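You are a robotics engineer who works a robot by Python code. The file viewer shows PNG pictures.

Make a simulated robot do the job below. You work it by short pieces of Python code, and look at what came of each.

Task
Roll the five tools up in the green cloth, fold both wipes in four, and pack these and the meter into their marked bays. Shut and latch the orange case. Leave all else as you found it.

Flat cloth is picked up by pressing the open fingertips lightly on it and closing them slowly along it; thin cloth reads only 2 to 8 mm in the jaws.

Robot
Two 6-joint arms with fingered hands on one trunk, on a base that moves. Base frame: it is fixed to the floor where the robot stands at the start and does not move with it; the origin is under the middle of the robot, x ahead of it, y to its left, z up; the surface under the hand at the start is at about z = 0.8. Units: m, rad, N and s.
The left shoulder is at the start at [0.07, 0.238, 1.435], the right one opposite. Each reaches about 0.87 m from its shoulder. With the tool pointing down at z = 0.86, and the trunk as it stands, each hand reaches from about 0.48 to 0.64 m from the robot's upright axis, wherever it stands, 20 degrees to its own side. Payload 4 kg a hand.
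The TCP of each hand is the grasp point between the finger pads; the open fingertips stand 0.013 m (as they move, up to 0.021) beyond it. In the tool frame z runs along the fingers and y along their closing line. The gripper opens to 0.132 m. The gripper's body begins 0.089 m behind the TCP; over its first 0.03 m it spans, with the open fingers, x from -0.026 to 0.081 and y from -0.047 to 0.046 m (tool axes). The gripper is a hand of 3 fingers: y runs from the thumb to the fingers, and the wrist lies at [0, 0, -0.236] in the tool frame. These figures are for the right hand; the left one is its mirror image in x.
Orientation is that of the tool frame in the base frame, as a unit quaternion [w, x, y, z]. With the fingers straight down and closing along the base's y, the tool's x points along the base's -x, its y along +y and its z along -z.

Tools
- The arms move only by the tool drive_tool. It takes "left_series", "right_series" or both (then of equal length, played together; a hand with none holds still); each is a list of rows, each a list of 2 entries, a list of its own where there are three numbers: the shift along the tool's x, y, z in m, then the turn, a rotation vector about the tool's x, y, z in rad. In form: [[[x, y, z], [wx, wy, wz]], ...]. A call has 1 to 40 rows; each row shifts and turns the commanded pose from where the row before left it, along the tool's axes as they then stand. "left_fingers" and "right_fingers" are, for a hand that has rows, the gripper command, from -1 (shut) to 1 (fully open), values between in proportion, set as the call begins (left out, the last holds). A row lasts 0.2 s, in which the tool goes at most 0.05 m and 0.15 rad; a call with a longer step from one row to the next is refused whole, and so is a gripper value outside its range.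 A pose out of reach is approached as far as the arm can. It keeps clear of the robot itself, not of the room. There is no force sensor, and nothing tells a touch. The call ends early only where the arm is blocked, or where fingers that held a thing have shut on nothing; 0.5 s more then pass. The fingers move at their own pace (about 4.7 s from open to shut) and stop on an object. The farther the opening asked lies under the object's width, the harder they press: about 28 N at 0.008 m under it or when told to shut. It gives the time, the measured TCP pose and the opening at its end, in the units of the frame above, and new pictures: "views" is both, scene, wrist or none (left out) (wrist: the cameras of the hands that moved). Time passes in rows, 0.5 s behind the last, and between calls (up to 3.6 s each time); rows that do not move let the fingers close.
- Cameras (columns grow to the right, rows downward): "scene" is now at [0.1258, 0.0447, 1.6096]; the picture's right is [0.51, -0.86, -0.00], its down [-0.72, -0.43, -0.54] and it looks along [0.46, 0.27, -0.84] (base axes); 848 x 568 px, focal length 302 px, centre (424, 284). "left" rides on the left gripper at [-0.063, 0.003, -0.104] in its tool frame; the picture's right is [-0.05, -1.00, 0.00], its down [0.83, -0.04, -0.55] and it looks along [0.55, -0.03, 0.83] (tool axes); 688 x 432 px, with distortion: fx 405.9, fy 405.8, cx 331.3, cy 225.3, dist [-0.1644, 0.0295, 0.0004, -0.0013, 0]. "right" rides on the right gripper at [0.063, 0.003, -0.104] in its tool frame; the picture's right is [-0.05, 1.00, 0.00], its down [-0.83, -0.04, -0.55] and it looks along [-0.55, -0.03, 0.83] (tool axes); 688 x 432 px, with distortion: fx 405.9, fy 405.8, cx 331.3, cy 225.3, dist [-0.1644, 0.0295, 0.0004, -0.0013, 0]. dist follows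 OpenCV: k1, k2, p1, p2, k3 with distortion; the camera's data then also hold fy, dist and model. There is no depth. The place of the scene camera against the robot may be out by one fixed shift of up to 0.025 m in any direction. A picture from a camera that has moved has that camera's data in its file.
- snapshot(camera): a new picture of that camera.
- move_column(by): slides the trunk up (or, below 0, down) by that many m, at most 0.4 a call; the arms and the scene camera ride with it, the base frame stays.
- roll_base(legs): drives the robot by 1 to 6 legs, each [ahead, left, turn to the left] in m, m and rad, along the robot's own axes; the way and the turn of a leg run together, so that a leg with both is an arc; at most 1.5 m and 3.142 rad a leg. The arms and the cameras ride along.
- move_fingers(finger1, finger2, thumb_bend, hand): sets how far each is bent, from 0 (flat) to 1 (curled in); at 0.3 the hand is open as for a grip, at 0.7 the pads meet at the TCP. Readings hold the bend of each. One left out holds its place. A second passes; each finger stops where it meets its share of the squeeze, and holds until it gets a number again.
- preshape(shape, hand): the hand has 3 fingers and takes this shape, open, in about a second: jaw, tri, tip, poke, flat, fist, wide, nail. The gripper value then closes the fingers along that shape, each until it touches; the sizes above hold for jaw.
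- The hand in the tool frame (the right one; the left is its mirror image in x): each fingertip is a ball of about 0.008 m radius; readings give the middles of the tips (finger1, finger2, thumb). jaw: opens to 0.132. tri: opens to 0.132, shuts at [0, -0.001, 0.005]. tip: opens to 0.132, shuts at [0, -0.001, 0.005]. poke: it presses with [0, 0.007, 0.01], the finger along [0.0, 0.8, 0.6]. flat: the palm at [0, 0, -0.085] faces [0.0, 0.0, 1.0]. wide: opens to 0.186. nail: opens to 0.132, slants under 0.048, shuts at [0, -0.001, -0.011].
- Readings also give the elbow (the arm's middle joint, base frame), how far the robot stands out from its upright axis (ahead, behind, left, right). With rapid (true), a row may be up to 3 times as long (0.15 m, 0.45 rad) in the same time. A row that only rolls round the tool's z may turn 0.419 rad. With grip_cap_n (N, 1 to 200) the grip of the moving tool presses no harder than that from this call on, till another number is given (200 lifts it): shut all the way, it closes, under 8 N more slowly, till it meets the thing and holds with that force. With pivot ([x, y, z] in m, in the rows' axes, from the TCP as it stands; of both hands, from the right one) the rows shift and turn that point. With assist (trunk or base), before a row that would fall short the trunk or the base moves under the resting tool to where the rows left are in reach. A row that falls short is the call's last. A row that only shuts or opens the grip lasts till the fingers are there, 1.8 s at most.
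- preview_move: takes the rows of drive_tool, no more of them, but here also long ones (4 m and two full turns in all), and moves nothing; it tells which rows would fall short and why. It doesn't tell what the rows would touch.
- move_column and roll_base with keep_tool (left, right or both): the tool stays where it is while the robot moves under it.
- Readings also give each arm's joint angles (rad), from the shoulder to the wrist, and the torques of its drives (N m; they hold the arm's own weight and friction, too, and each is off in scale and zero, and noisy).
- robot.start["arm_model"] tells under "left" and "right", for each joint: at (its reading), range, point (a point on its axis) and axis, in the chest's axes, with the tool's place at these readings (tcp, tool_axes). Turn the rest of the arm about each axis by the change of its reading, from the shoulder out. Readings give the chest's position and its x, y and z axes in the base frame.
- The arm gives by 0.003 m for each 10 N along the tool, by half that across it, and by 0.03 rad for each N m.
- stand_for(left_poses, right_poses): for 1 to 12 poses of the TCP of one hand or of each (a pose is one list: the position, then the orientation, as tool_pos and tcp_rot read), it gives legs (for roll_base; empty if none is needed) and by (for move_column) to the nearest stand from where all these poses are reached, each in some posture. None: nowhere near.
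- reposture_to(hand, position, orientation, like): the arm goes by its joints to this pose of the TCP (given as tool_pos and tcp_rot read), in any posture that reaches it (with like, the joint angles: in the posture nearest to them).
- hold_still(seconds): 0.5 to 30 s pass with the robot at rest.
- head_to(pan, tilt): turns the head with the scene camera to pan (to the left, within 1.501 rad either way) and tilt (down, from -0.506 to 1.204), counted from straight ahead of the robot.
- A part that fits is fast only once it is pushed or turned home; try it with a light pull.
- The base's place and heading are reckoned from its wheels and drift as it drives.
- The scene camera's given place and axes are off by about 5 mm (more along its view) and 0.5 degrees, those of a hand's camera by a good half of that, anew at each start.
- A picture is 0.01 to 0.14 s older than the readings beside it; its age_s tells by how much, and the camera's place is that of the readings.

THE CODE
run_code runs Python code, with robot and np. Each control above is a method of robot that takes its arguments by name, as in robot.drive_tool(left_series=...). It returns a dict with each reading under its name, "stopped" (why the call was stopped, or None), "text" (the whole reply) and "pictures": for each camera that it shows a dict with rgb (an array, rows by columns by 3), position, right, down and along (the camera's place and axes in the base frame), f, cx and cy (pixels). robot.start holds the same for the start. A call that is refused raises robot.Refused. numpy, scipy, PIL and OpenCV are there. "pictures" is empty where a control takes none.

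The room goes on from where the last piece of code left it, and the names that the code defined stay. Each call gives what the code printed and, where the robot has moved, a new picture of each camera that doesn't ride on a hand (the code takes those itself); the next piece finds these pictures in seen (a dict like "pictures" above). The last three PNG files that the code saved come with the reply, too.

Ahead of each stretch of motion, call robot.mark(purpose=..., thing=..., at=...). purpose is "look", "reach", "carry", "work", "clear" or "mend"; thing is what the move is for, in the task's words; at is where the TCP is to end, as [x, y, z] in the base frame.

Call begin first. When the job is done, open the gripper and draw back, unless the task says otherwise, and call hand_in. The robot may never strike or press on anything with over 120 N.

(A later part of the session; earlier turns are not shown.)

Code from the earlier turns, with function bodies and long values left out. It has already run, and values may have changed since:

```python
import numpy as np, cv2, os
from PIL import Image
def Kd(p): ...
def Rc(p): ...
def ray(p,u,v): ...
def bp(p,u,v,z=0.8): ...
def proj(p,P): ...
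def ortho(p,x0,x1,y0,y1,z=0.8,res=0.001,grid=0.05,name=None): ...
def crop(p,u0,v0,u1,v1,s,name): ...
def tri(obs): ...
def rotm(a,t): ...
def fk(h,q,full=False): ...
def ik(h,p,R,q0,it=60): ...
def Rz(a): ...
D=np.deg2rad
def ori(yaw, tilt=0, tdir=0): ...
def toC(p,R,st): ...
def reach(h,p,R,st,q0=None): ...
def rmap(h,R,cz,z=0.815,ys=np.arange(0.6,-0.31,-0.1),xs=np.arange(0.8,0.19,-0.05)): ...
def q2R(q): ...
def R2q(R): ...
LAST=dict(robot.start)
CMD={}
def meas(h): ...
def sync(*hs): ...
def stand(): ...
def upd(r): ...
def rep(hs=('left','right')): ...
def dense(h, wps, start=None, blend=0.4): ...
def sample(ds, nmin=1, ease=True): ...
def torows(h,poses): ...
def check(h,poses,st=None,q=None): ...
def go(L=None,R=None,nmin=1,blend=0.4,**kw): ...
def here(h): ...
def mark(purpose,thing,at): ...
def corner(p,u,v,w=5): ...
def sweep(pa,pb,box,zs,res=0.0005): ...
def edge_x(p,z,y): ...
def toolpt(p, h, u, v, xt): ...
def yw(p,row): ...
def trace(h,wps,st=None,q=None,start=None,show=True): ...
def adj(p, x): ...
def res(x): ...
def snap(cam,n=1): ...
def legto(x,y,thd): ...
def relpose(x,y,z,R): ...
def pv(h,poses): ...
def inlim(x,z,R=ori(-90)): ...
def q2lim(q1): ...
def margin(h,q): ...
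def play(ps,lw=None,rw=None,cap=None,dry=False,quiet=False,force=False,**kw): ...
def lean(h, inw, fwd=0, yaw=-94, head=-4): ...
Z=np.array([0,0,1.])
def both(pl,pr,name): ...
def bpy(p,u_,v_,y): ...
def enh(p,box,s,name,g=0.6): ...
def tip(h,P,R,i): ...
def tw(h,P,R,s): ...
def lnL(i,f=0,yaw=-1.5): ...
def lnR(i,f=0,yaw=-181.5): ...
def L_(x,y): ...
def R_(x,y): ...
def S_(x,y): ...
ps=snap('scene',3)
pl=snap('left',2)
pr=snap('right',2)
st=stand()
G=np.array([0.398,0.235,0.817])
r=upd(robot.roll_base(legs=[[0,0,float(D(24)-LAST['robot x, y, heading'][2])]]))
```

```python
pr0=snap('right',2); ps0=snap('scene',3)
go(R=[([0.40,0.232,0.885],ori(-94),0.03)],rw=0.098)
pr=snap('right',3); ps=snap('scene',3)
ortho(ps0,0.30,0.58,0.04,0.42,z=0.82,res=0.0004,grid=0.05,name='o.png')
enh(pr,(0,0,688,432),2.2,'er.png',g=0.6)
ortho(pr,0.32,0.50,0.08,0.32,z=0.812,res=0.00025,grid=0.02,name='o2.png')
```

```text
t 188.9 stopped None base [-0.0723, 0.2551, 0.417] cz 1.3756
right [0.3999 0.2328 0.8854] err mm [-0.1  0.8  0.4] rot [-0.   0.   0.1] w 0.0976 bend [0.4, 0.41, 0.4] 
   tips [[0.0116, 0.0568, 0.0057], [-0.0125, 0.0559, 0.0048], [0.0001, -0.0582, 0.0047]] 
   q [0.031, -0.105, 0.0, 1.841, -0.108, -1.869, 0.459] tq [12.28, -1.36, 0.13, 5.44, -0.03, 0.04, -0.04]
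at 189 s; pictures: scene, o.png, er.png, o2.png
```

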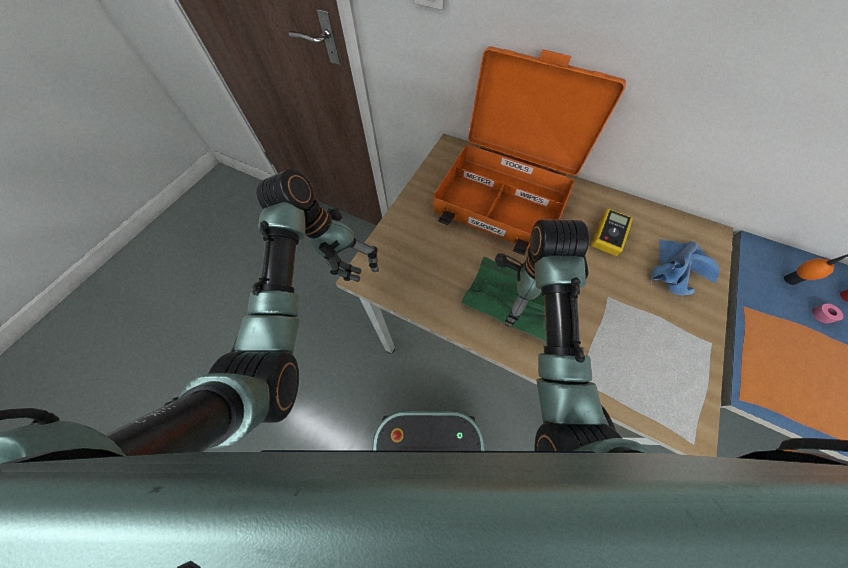

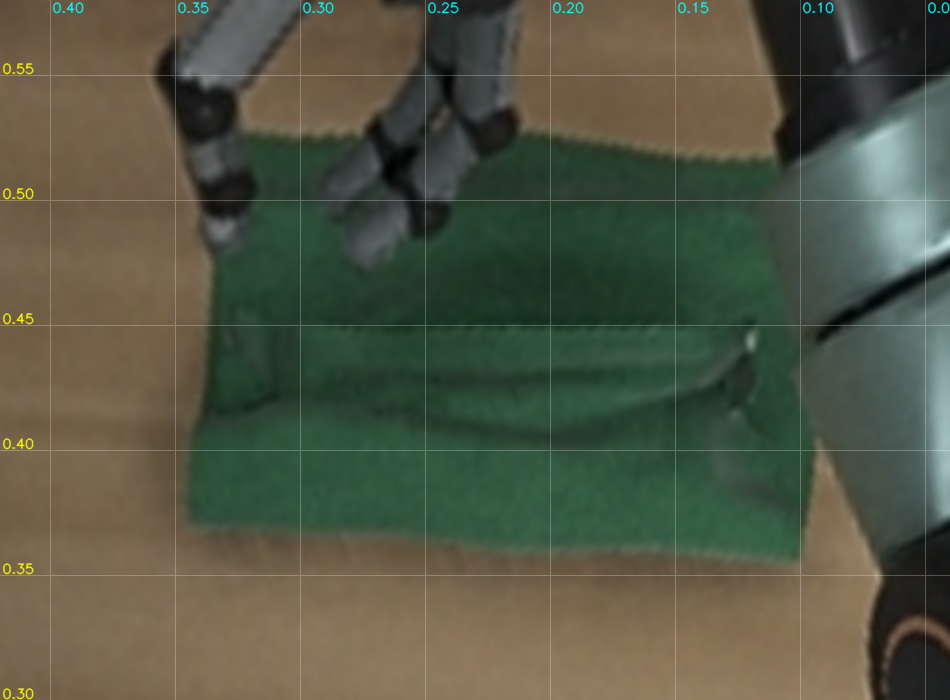

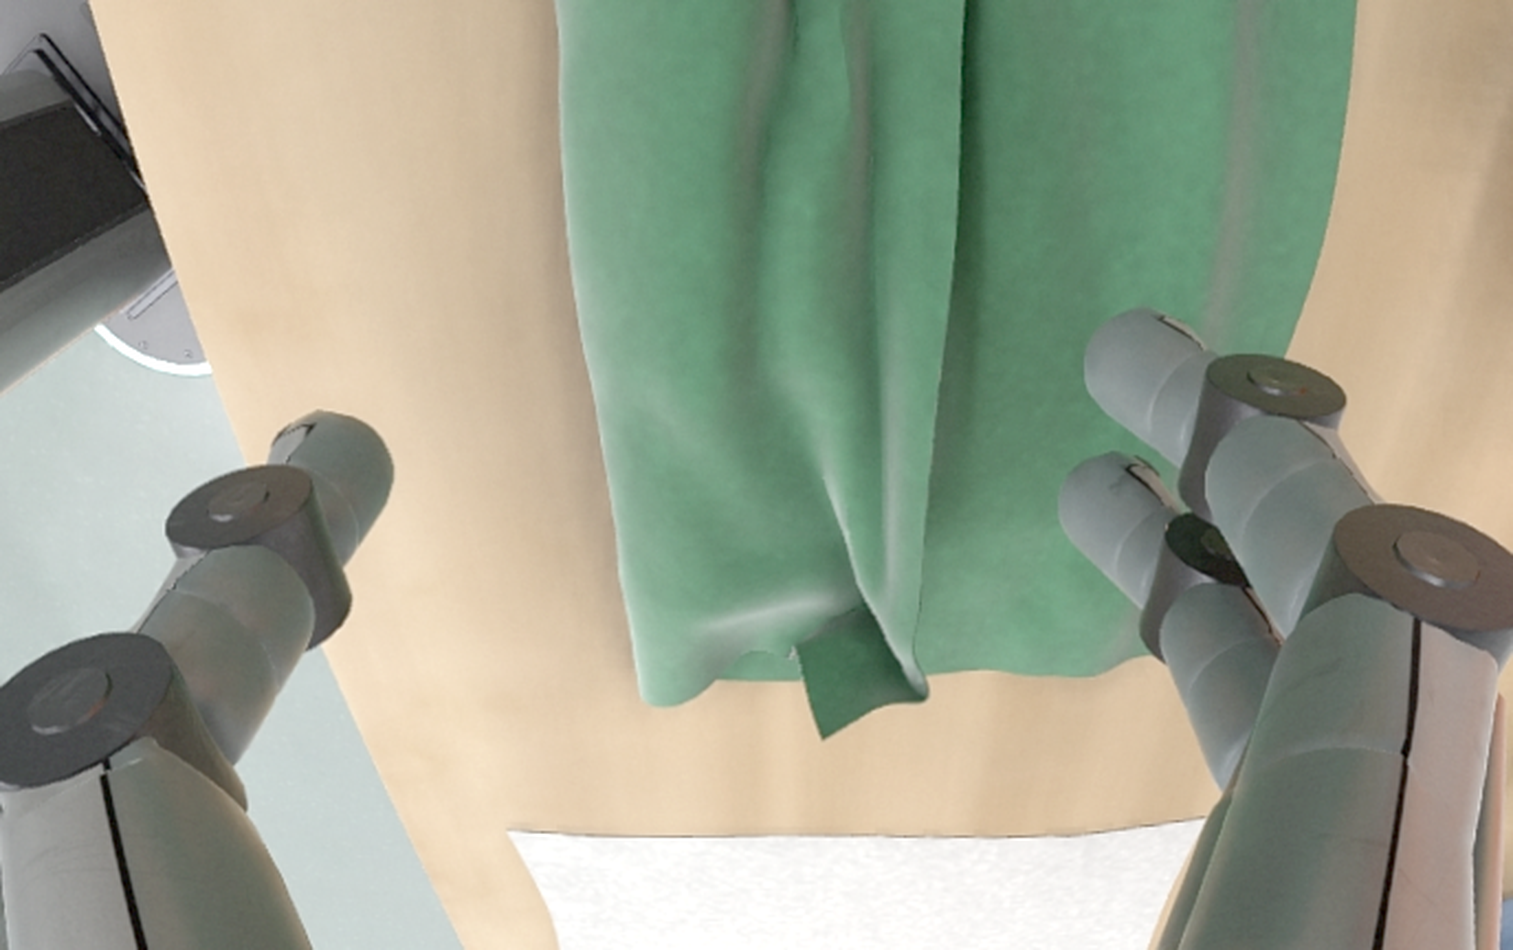

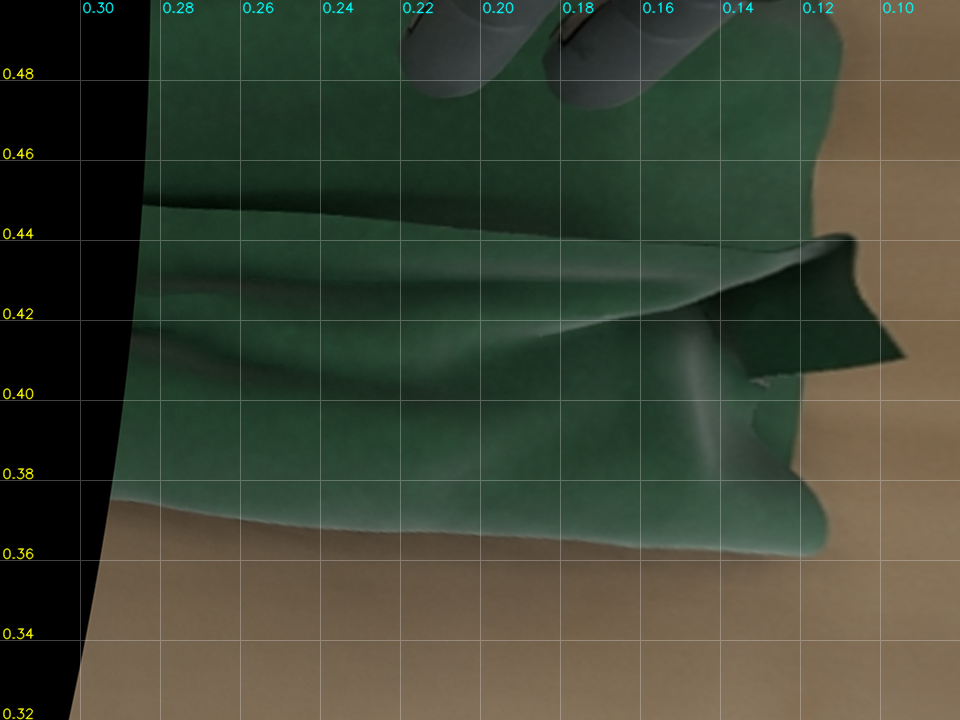

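```python
go(R=[([0.4085,0.235,0.845],ori(-94),0.02),([0.4085,0.235,0.819],ori(-94),0.012)],rw=0.089)
pr=snap('right',3)
enh(pr,(0,0,688,432),2.2,'er.png',g=0.6)
```

```text
t 190.5 stopped None base [-0.0723, 0.2551, 0.417] cz 1.3756
right [0.4083 0.2355 0.8194] err mm [-0.2  0.5  0.4] rot [ 0.   0.2 -0.1] w 0.0874 bend [0.43, 0.43, 0.44] 
   tips [[0.0124, 0.0537, 0.0048], [-0.0122, 0.0521, 0.0048], [-0.0003, -0.0527, 0.0034]] 
   q [0.038, -0.08, 0.0, 1.625, -0.08, -1.663, 0.487] tq [11.33, -0.6, 0.05, 5.4, 0.06, 0.07, -0.02]
at 190 s; pictures: scene, er.png
```

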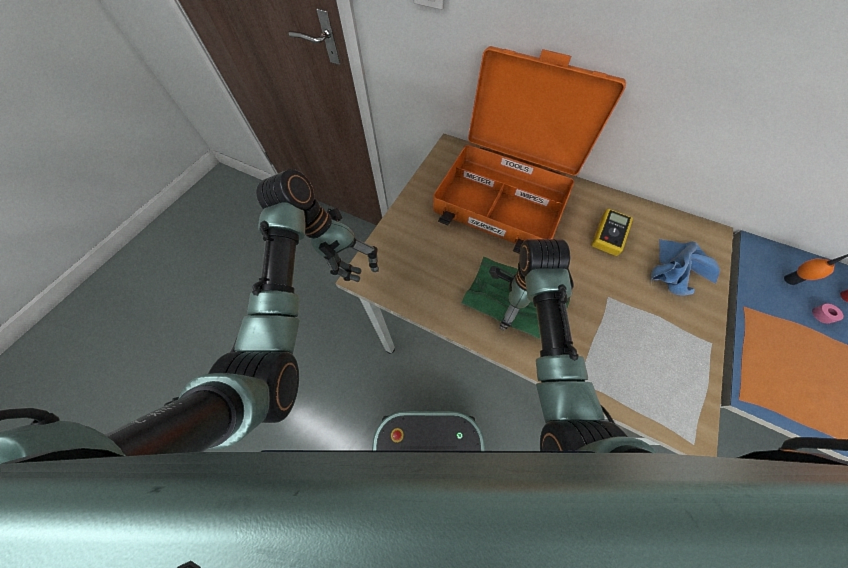

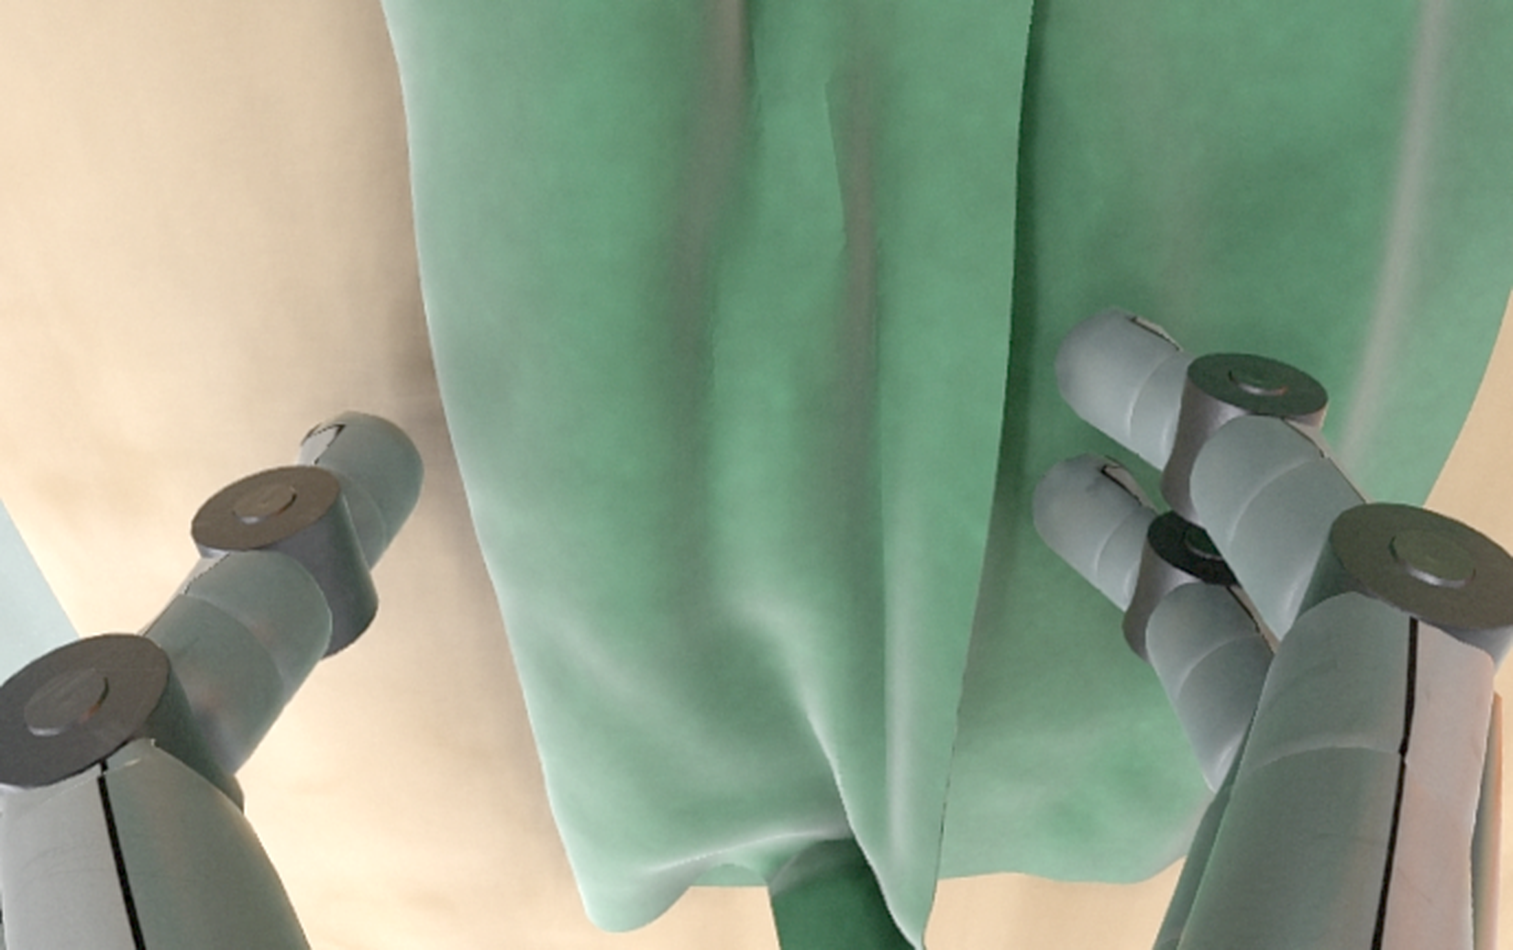

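```python
mark('work','tools in the green cloth',[0.3935,0.236,0.819])
p0=CMD['right'][0]; uu=np.array([np.cos(D(-4)),np.sin(D(-4)),0])
seq=[0,0.001,0.003,0.0055,0.008,0.0105,0.013,0.015,0.015]
play({'right':[(p0-uu*s,ori(-94)) for s in seq]},rw=0.048,cap=14)
pr=snap('right',3); ps=snap('scene',3)
enh(pr,(0,0,688,432),2.2,'er.png',g=0.6)
enh(ps,(440,230,600,370),8,'e.png')
```

```text
t 193.8 stopped None base [-0.0723, 0.2551, 0.417] cz 1.3756
right [0.3965 0.2365 0.823 ] err mm [3.  0.5 4. ] rot [ 0.1 -0.2 -0.1] w 0.0538 bend [0.54, 0.54, 0.53] 
   tips [[0.0125, 0.0347, 0.0054], [-0.0111, 0.034, 0.0047], [-0.0004, -0.0361, 0.0035]] 
   q [0.0, -0.105, 0.0, 1.676, -0.106, -1.667, 0.48] tq [4.64, -1.56, 0.0, 2.81, 0.27, -0.59, -0.05]
at 194 s; pictures: scene, er.png, e.png
```

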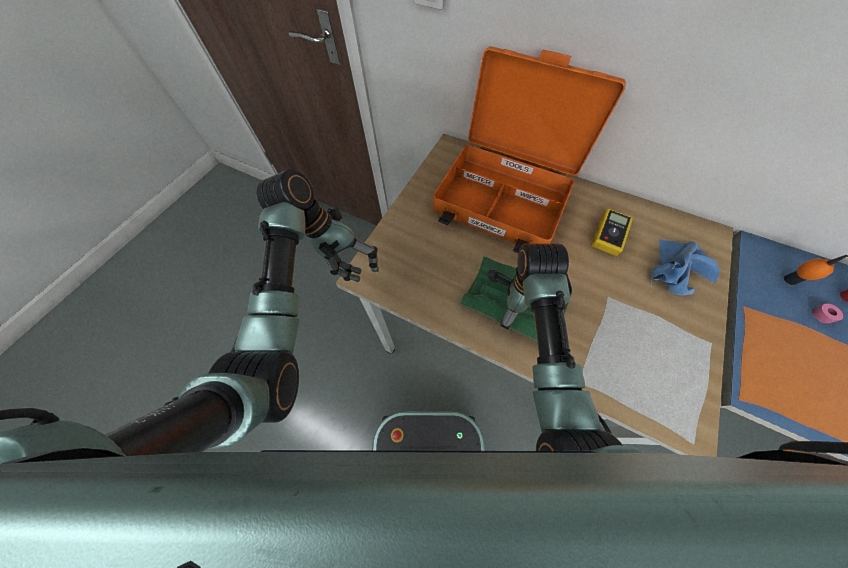

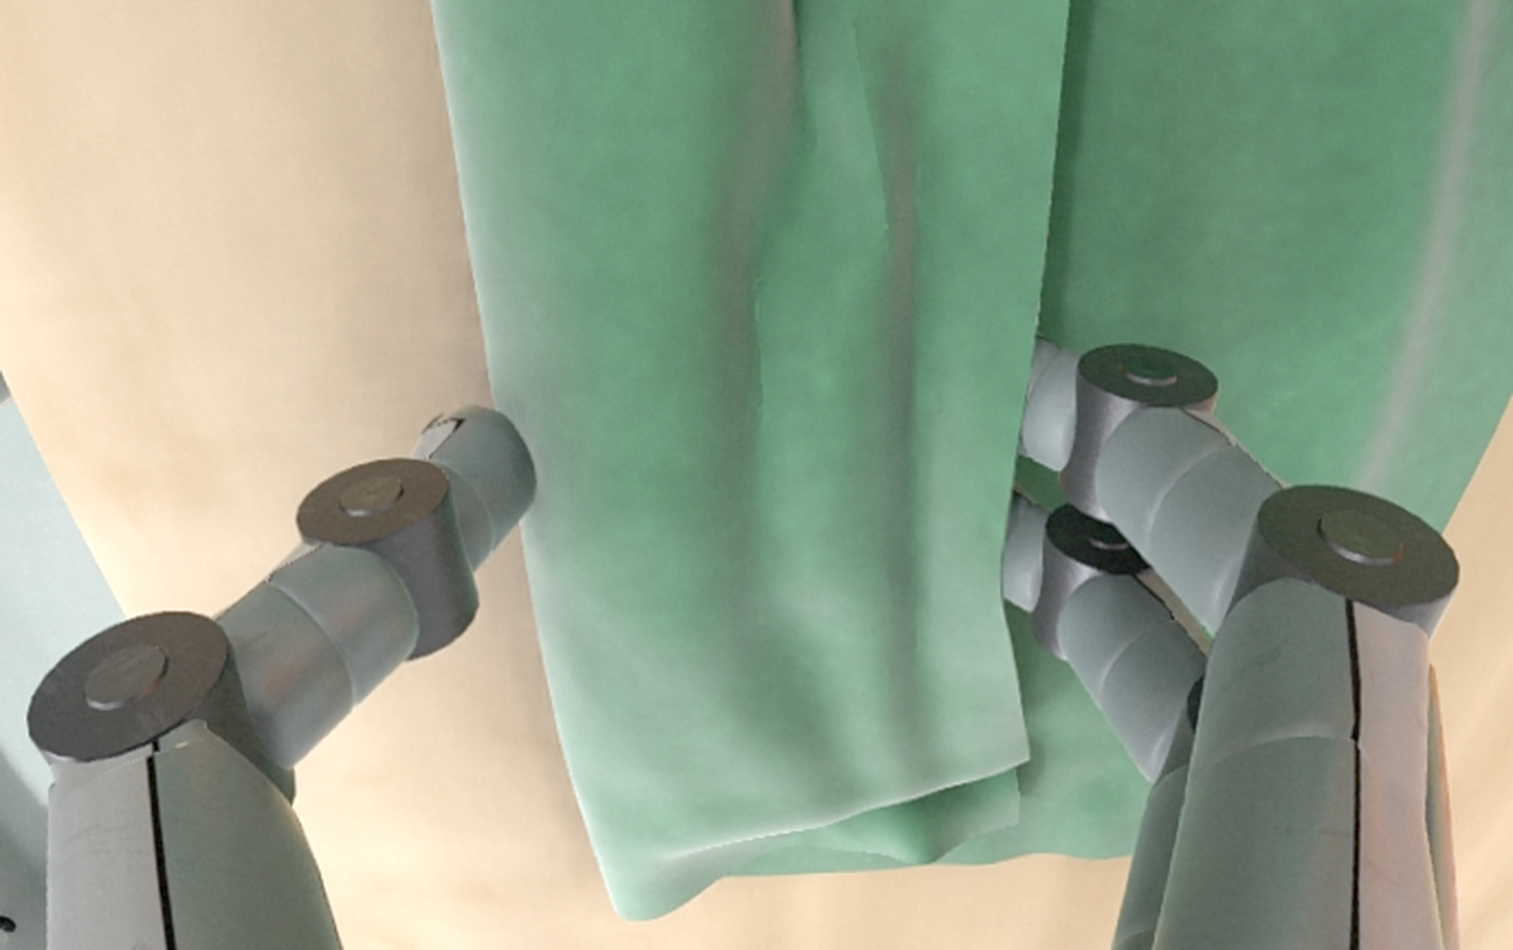

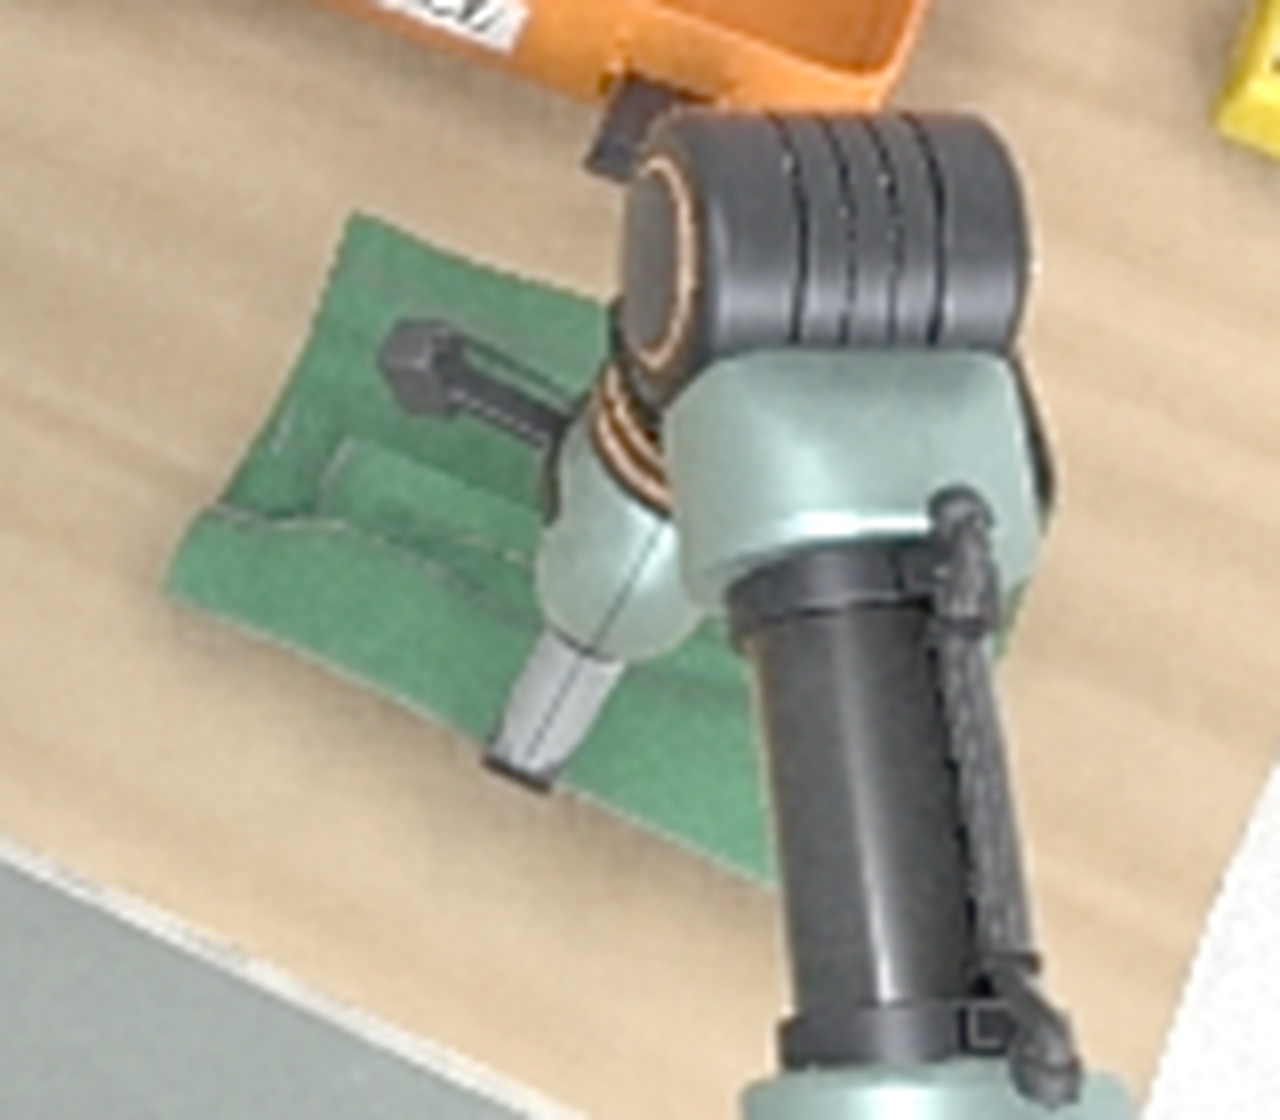

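```python
pl=snap('left',3)
enh(pl,(0,0,688,432),2.0,'el.png',g=0.6)
ortho(pr,0.33,0.48,0.10,0.29,z=0.825,res=0.0002,grid=0.02,name='o2.png')
ortho(ps,0.33,0.55,0.18,0.40,z=0.825,res=0.0003,grid=0.02,name='o.png')
```

```text
at 194 s; pictures: el.png, o2.png, o.png
```

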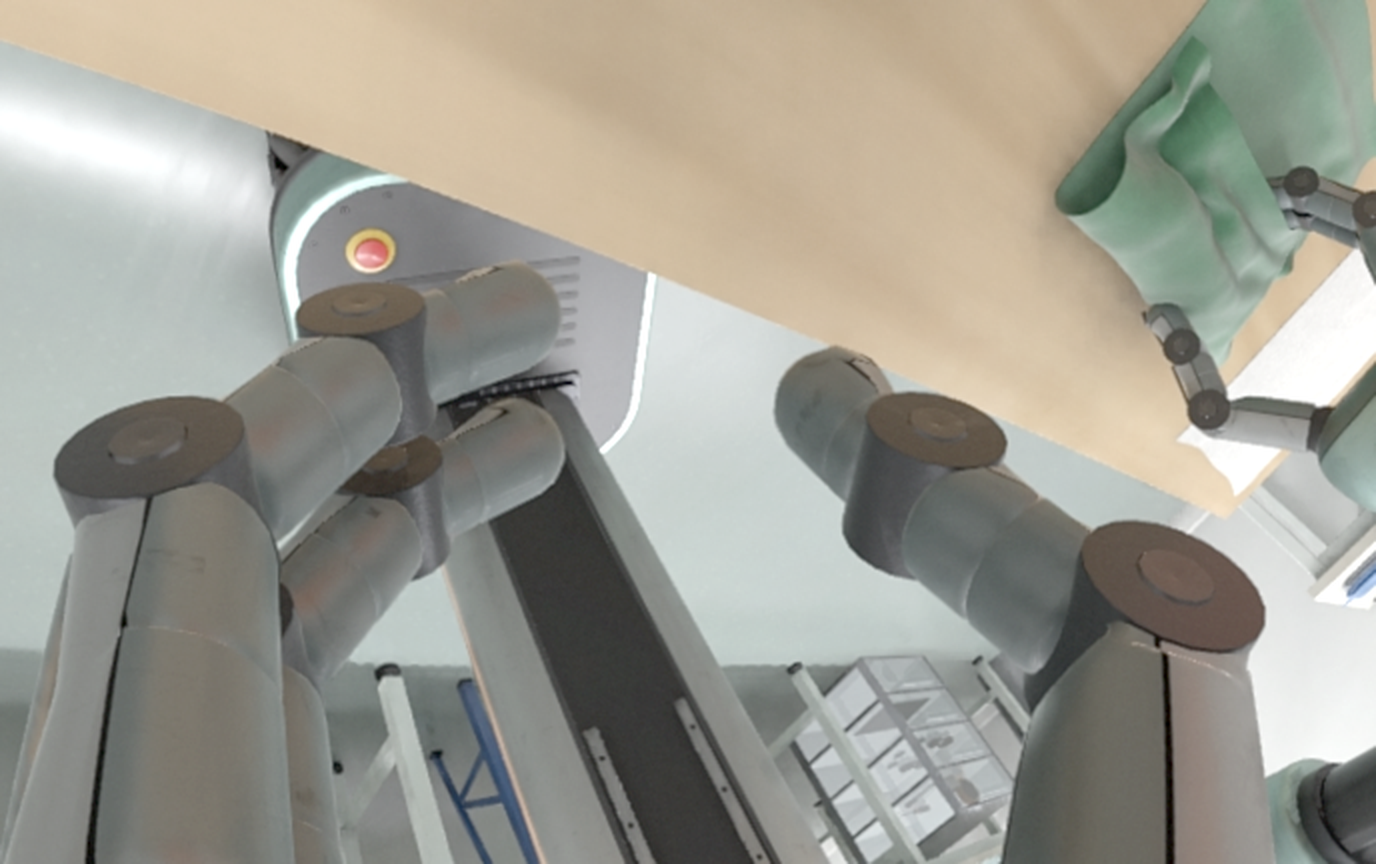

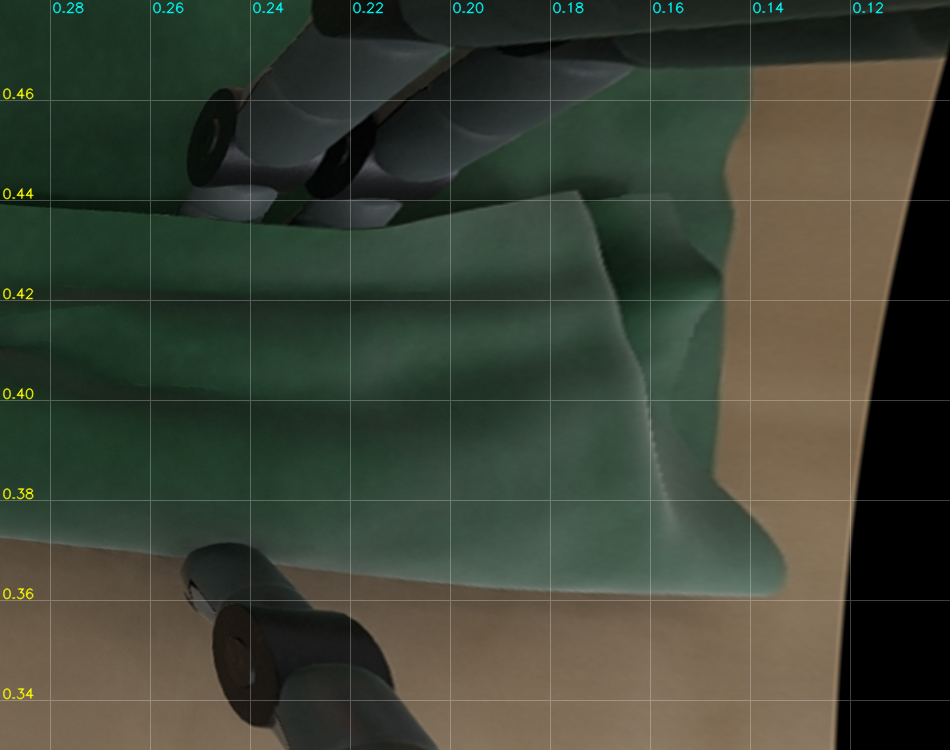

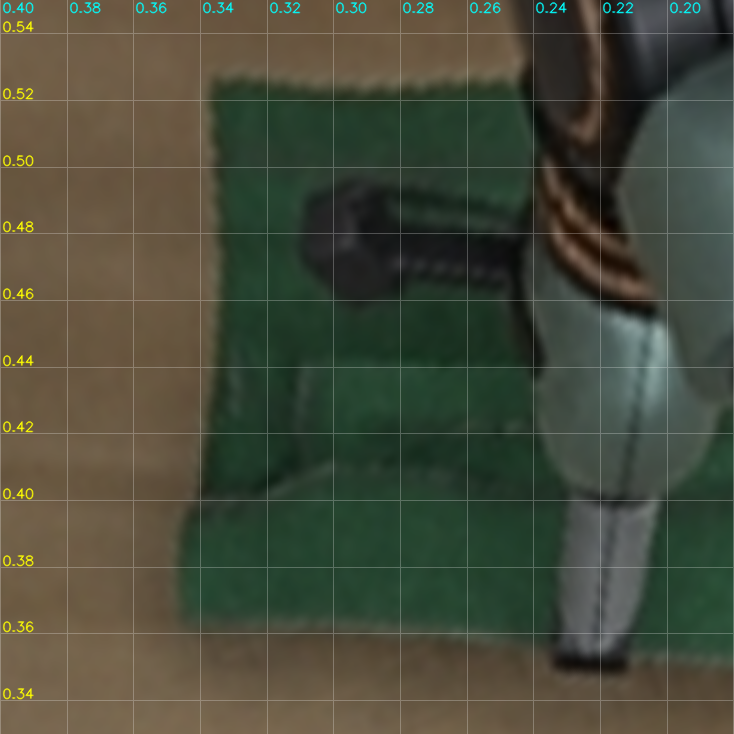

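```python
print(pl['position'],pr['position'])
def en(o,g=0.6):
    o=o.astype(np.float32)/255; gq=np.percentile(o[...,1],70)*1.5
    return (np.clip(o/gq,0,1)**g*255).astype(np.uint8)
rows=[]
for z in (0.818,0.830,0.842):
    a=en(ortho(pl,0.345,0.46,0.16,0.34,z=z,res=0.00025,grid=0.02)); b=en(ortho(pr,0.345,0.46,0.16,0.34,z=z,res=0.00025,grid=0.02))
    rows.append(np.concatenate([a,b],1))
Image.fromarray(np.concatenate(rows,0)).save('cmp.png')
enh(pl,(510,0,688,200),6,'el.png',g=0.7)
```

```text
[0.3634 0.6575 1.0019] [0.40457175 0.30187562 0.92502895]
at 194 s; pictures: cmp.png, el.png
```

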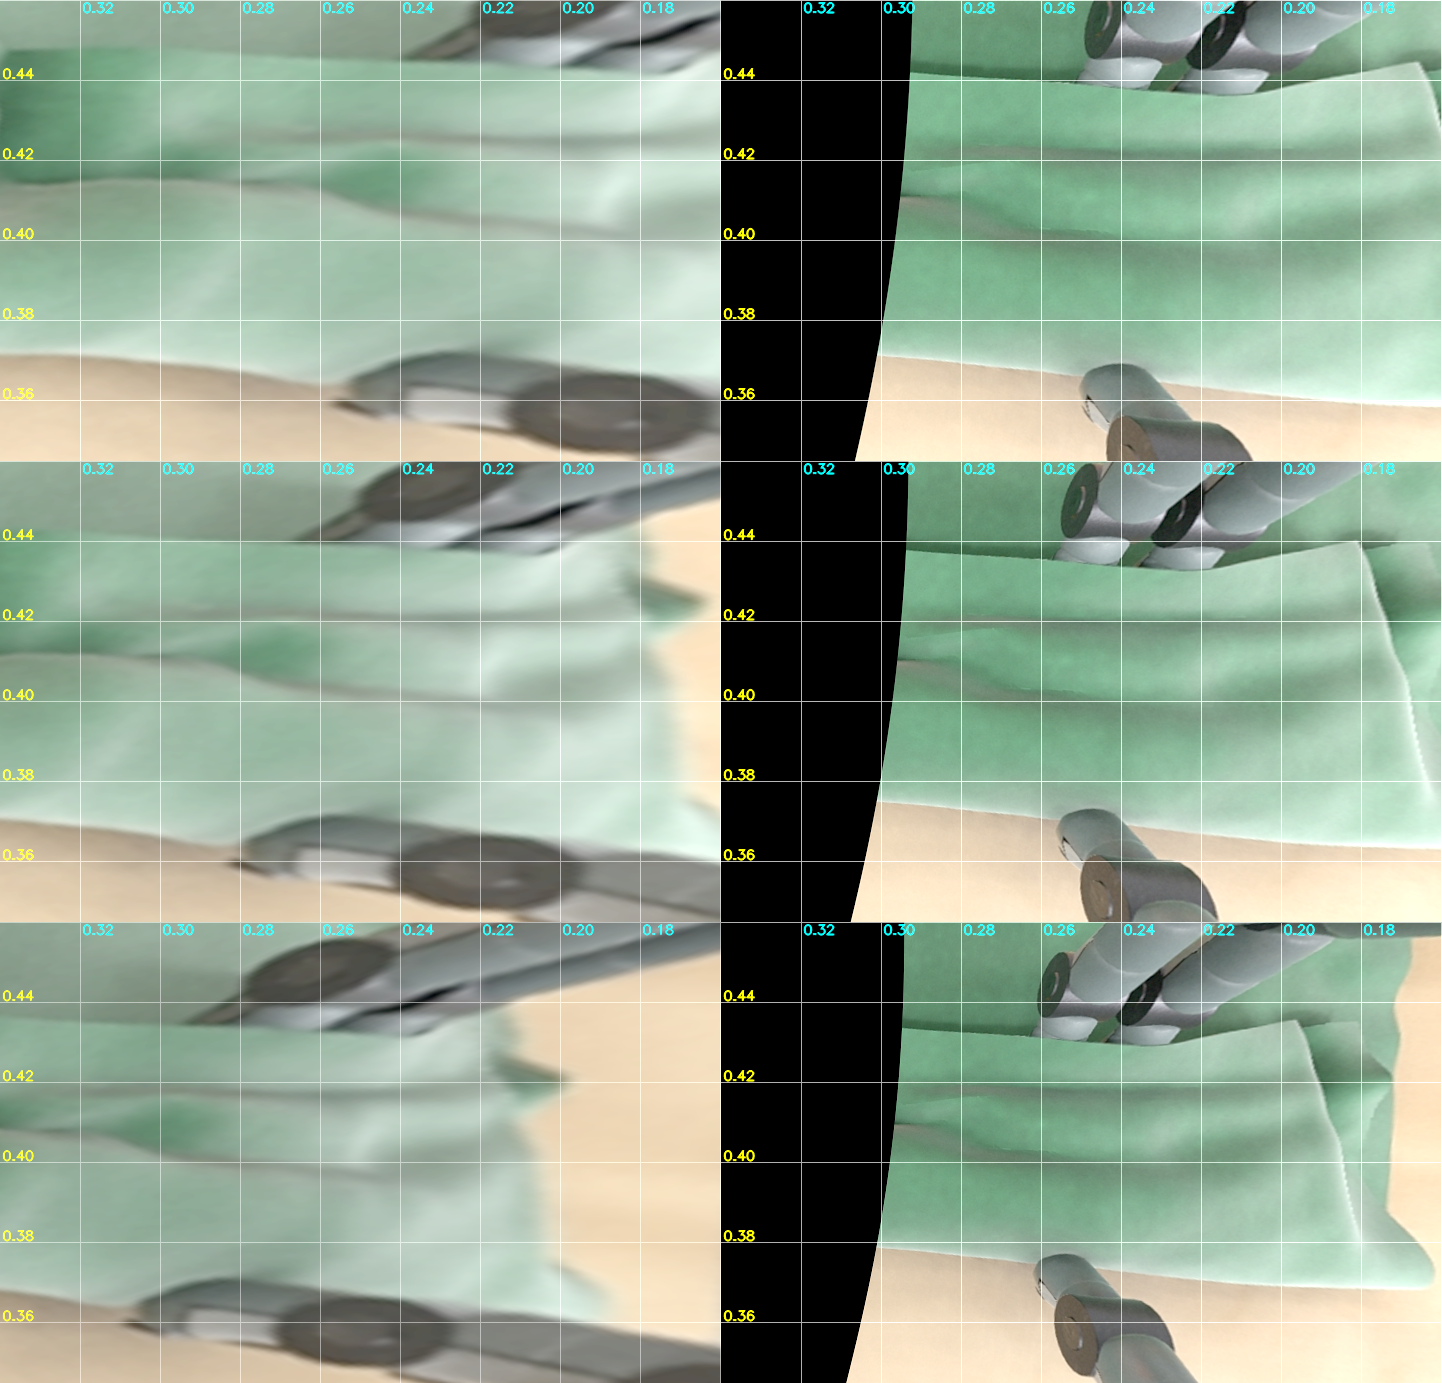

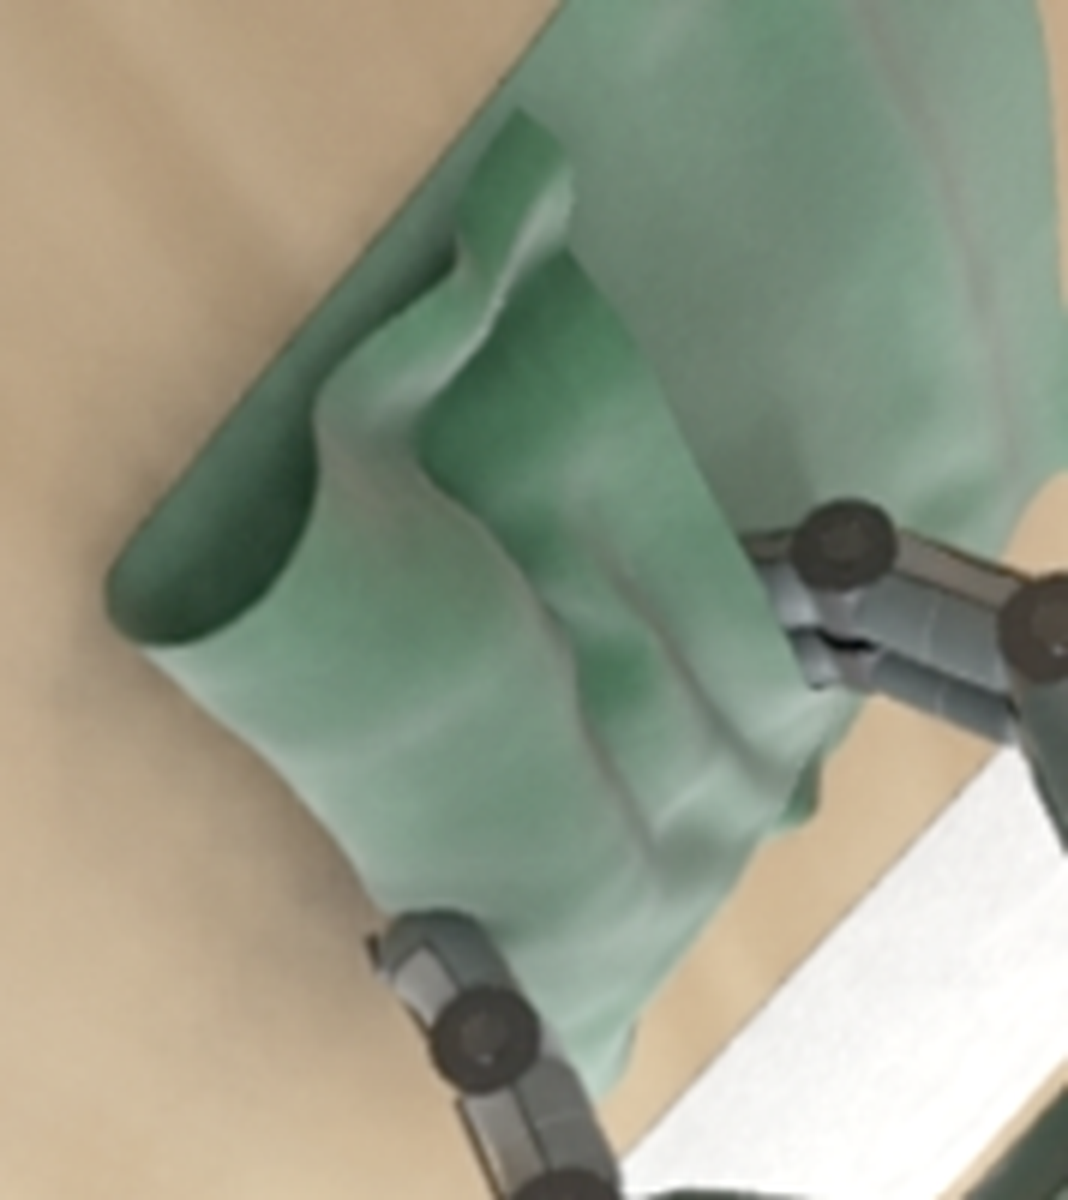

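```python
mark('work','tools in the green cloth',[0.392,0.236,0.816])
Rr=ori(-94); b=np.array([0.3965,0.236,0.0])
play({'right':[(b+uu*s+Z*z,Rr) for s,z in [(0.0,0.822),(0.002,0.8225),(0.0045,0.822),(0.007,0.820),(0.007,0.8175),(0.007,0.8158)]]},rw=0.074)
pr=snap('right',2); enh(pr,(100,0,620,432),2.0,'er0.png',g=0.6)
```

```text
t 195.6 stopped None base [-0.0723, 0.2551, 0.417] cz 1.3756
right [0.4031 0.2362 0.8163] err mm [-0.4  0.7  0.5] rot [ 0.   0.2 -0.1] w 0.0742 bend [0.47, 0.47, 0.48] 
   tips [[0.0115, 0.045, 0.0051], [-0.0115, 0.0446, 0.0047], [0.0003, -0.046, 0.0042]] 
   q [0.024, -0.089, 0.0, 1.628, -0.087, -1.653, 0.485] tq [11.09, -0.29, 0.2, 5.12, 0.07, 0.16, 0.02]
at 196 s; pictures: scene, er0.png
```

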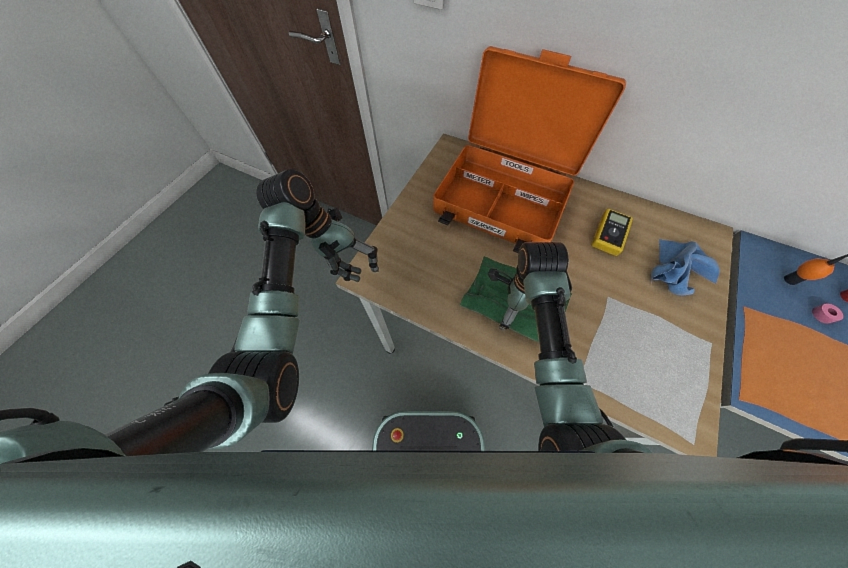

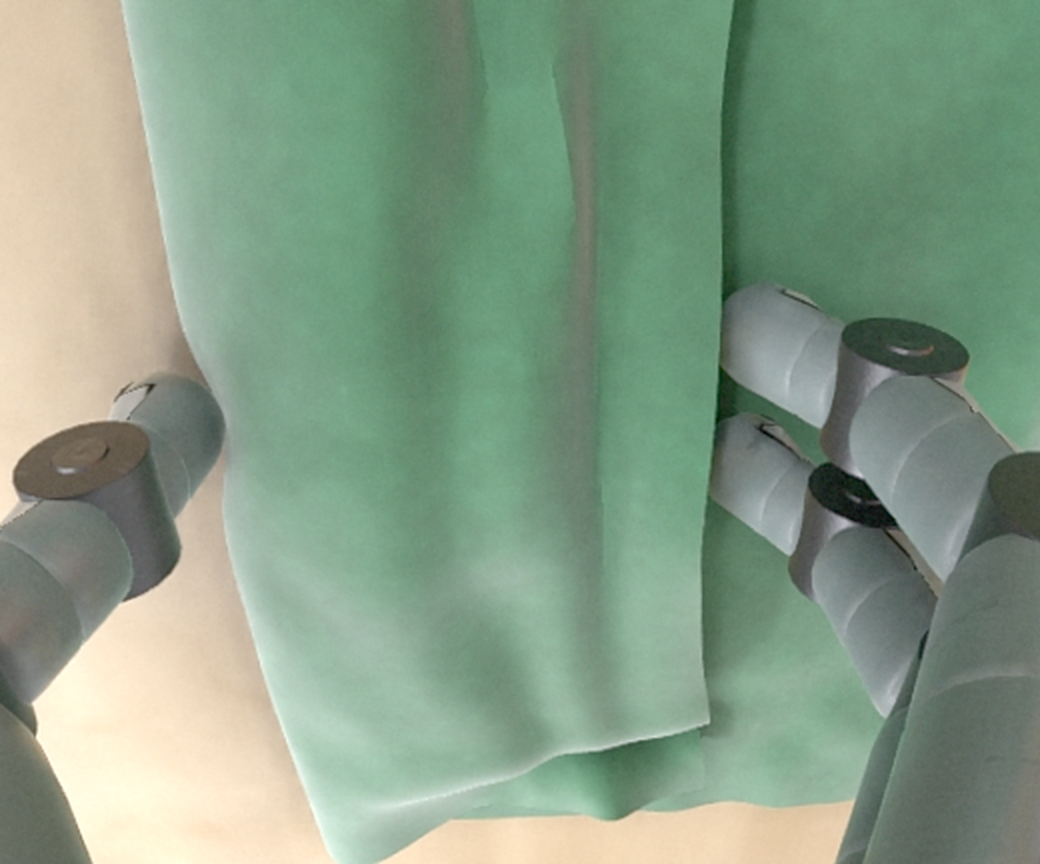

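```python
p0=CMD['right'][0]
seq=[0.0005,0.0025,0.005,0.0075,0.0095,0.0115,0.0115]
play({'right':[(p0-uu*s,Rr) for s in seq]},rw=0.043,cap=18)
pr=snap('right',3); pl=snap('left',3)
enh(pr,(100,0,620,432),2.0,'er0.png',g=0.6)
enh(pl,(510,0,688,200),5,'el.png',g=0.7)
```

```text
t 197.9 stopped None base [-0.0723, 0.2551, 0.417] cz 1.3756
right [0.3913 0.2371 0.8157] err mm [-0.7  0.8 -0.1] rot [ 0.   0.2 -0.1] w 0.0566 bend [0.53, 0.53, 0.53] 
   tips [[0.0122, 0.0373, 0.0047], [-0.0134, 0.0372, 0.0057], [0.0001, -0.0371, 0.0047]] 
   q [-0.009, -0.11, 0.0, 1.662, -0.108, -1.653, 0.48] tq [11.3, -1.25, -0.21, 5.45, 0.05, -0.05, -0.05]
at 198 s; pictures: scene, er0.png, el.png
```

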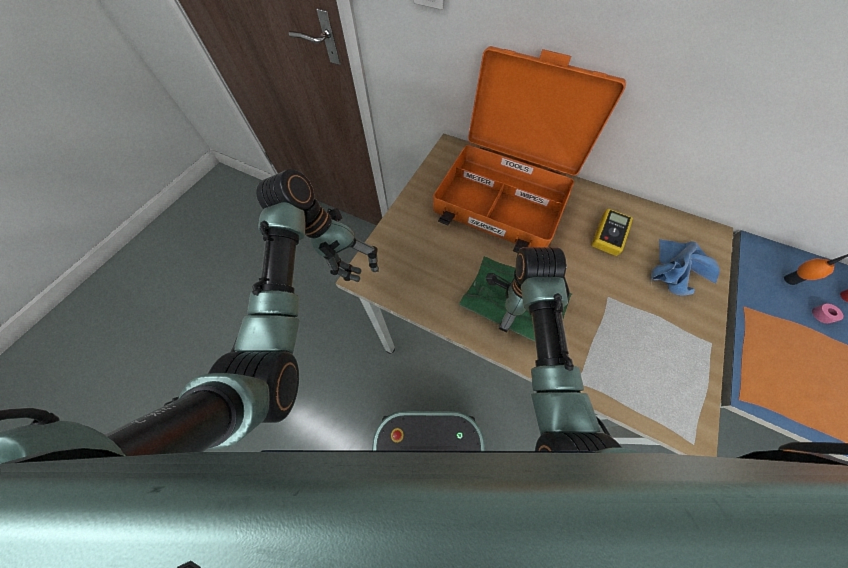

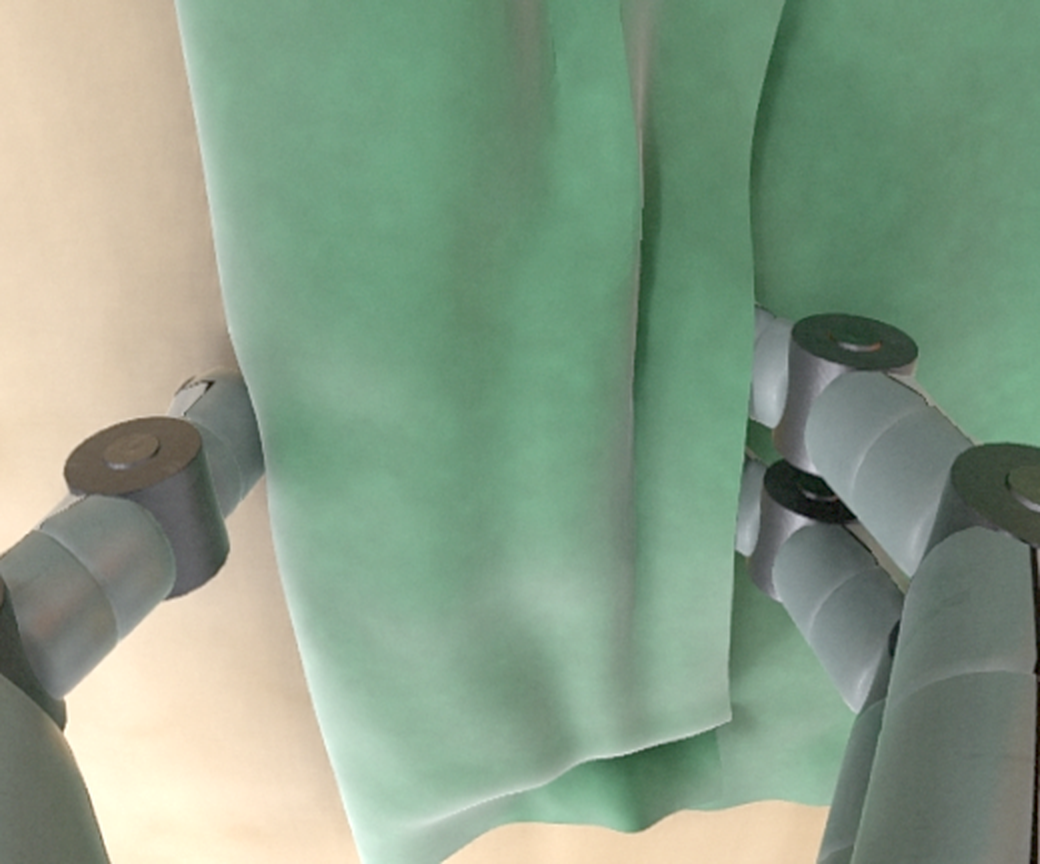

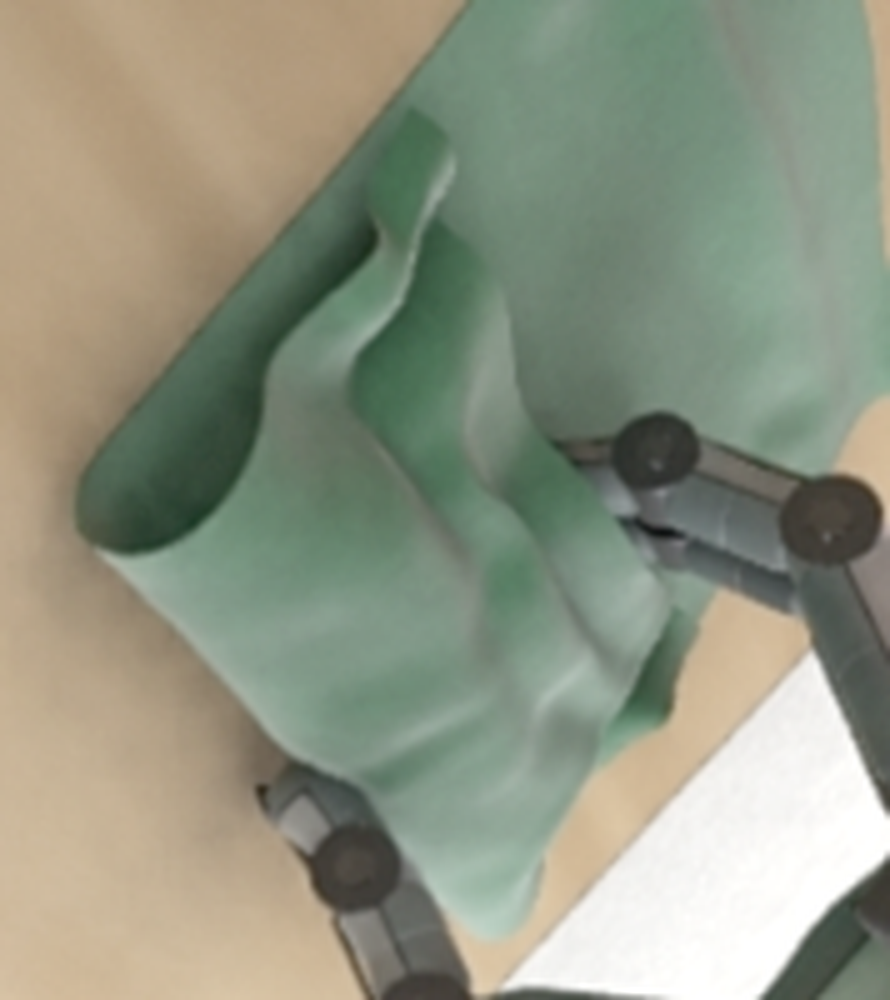

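```python
mark('clear','tools in the green cloth',[0.41,0.236,0.90])
p0=CMD['right'][0]
play({'right':[(p0+uu*s+Z*z,Rr) for s,z in [(0,0),(0.0005,0),(0.002,0.0005),(0.004,0.001),(0.006,0.002),(0.008,0.006),(0.010,0.02),(0.012,0.045),(0.015,0.072),(0.018,0.085)]]},rw=0.086)
pr=snap('right',3); pl=snap('left',3); ps=snap('scene',3)
enh(pr,(100,0,620,432),2.0,'er0.png',g=0.6)
enh(pl,(510,0,688,200),5,'el.png',g=0.7)
ortho(pr,0.33,0.56,0.08,0.30,z=0.815,res=0.00025,grid=0.02,name='o2.png')
```

```text
t 200.9 stopped None base [-0.0723, 0.2551, 0.417] cz 1.3756
right [0.4098 0.2355 0.9013] err mm [-0.2  0.4  0.5] rot [ 0.   0.2 -0.1] w 0.0851 bend [0.44, 0.44, 0.45] 
   tips [[0.0121, 0.0503, 0.0052], [-0.0121, 0.0511, 0.0056], [-0.0003, -0.0531, 0.0046]] 
   q [0.072, -0.099, 0.0, 1.847, -0.105, -1.916, 0.463] tq [13.3, -0.95, 0.0, 4.85, 0.03, -0.08, -0.08]
at 201 s; pictures: scene, er0.png, el.png, o2.png
```

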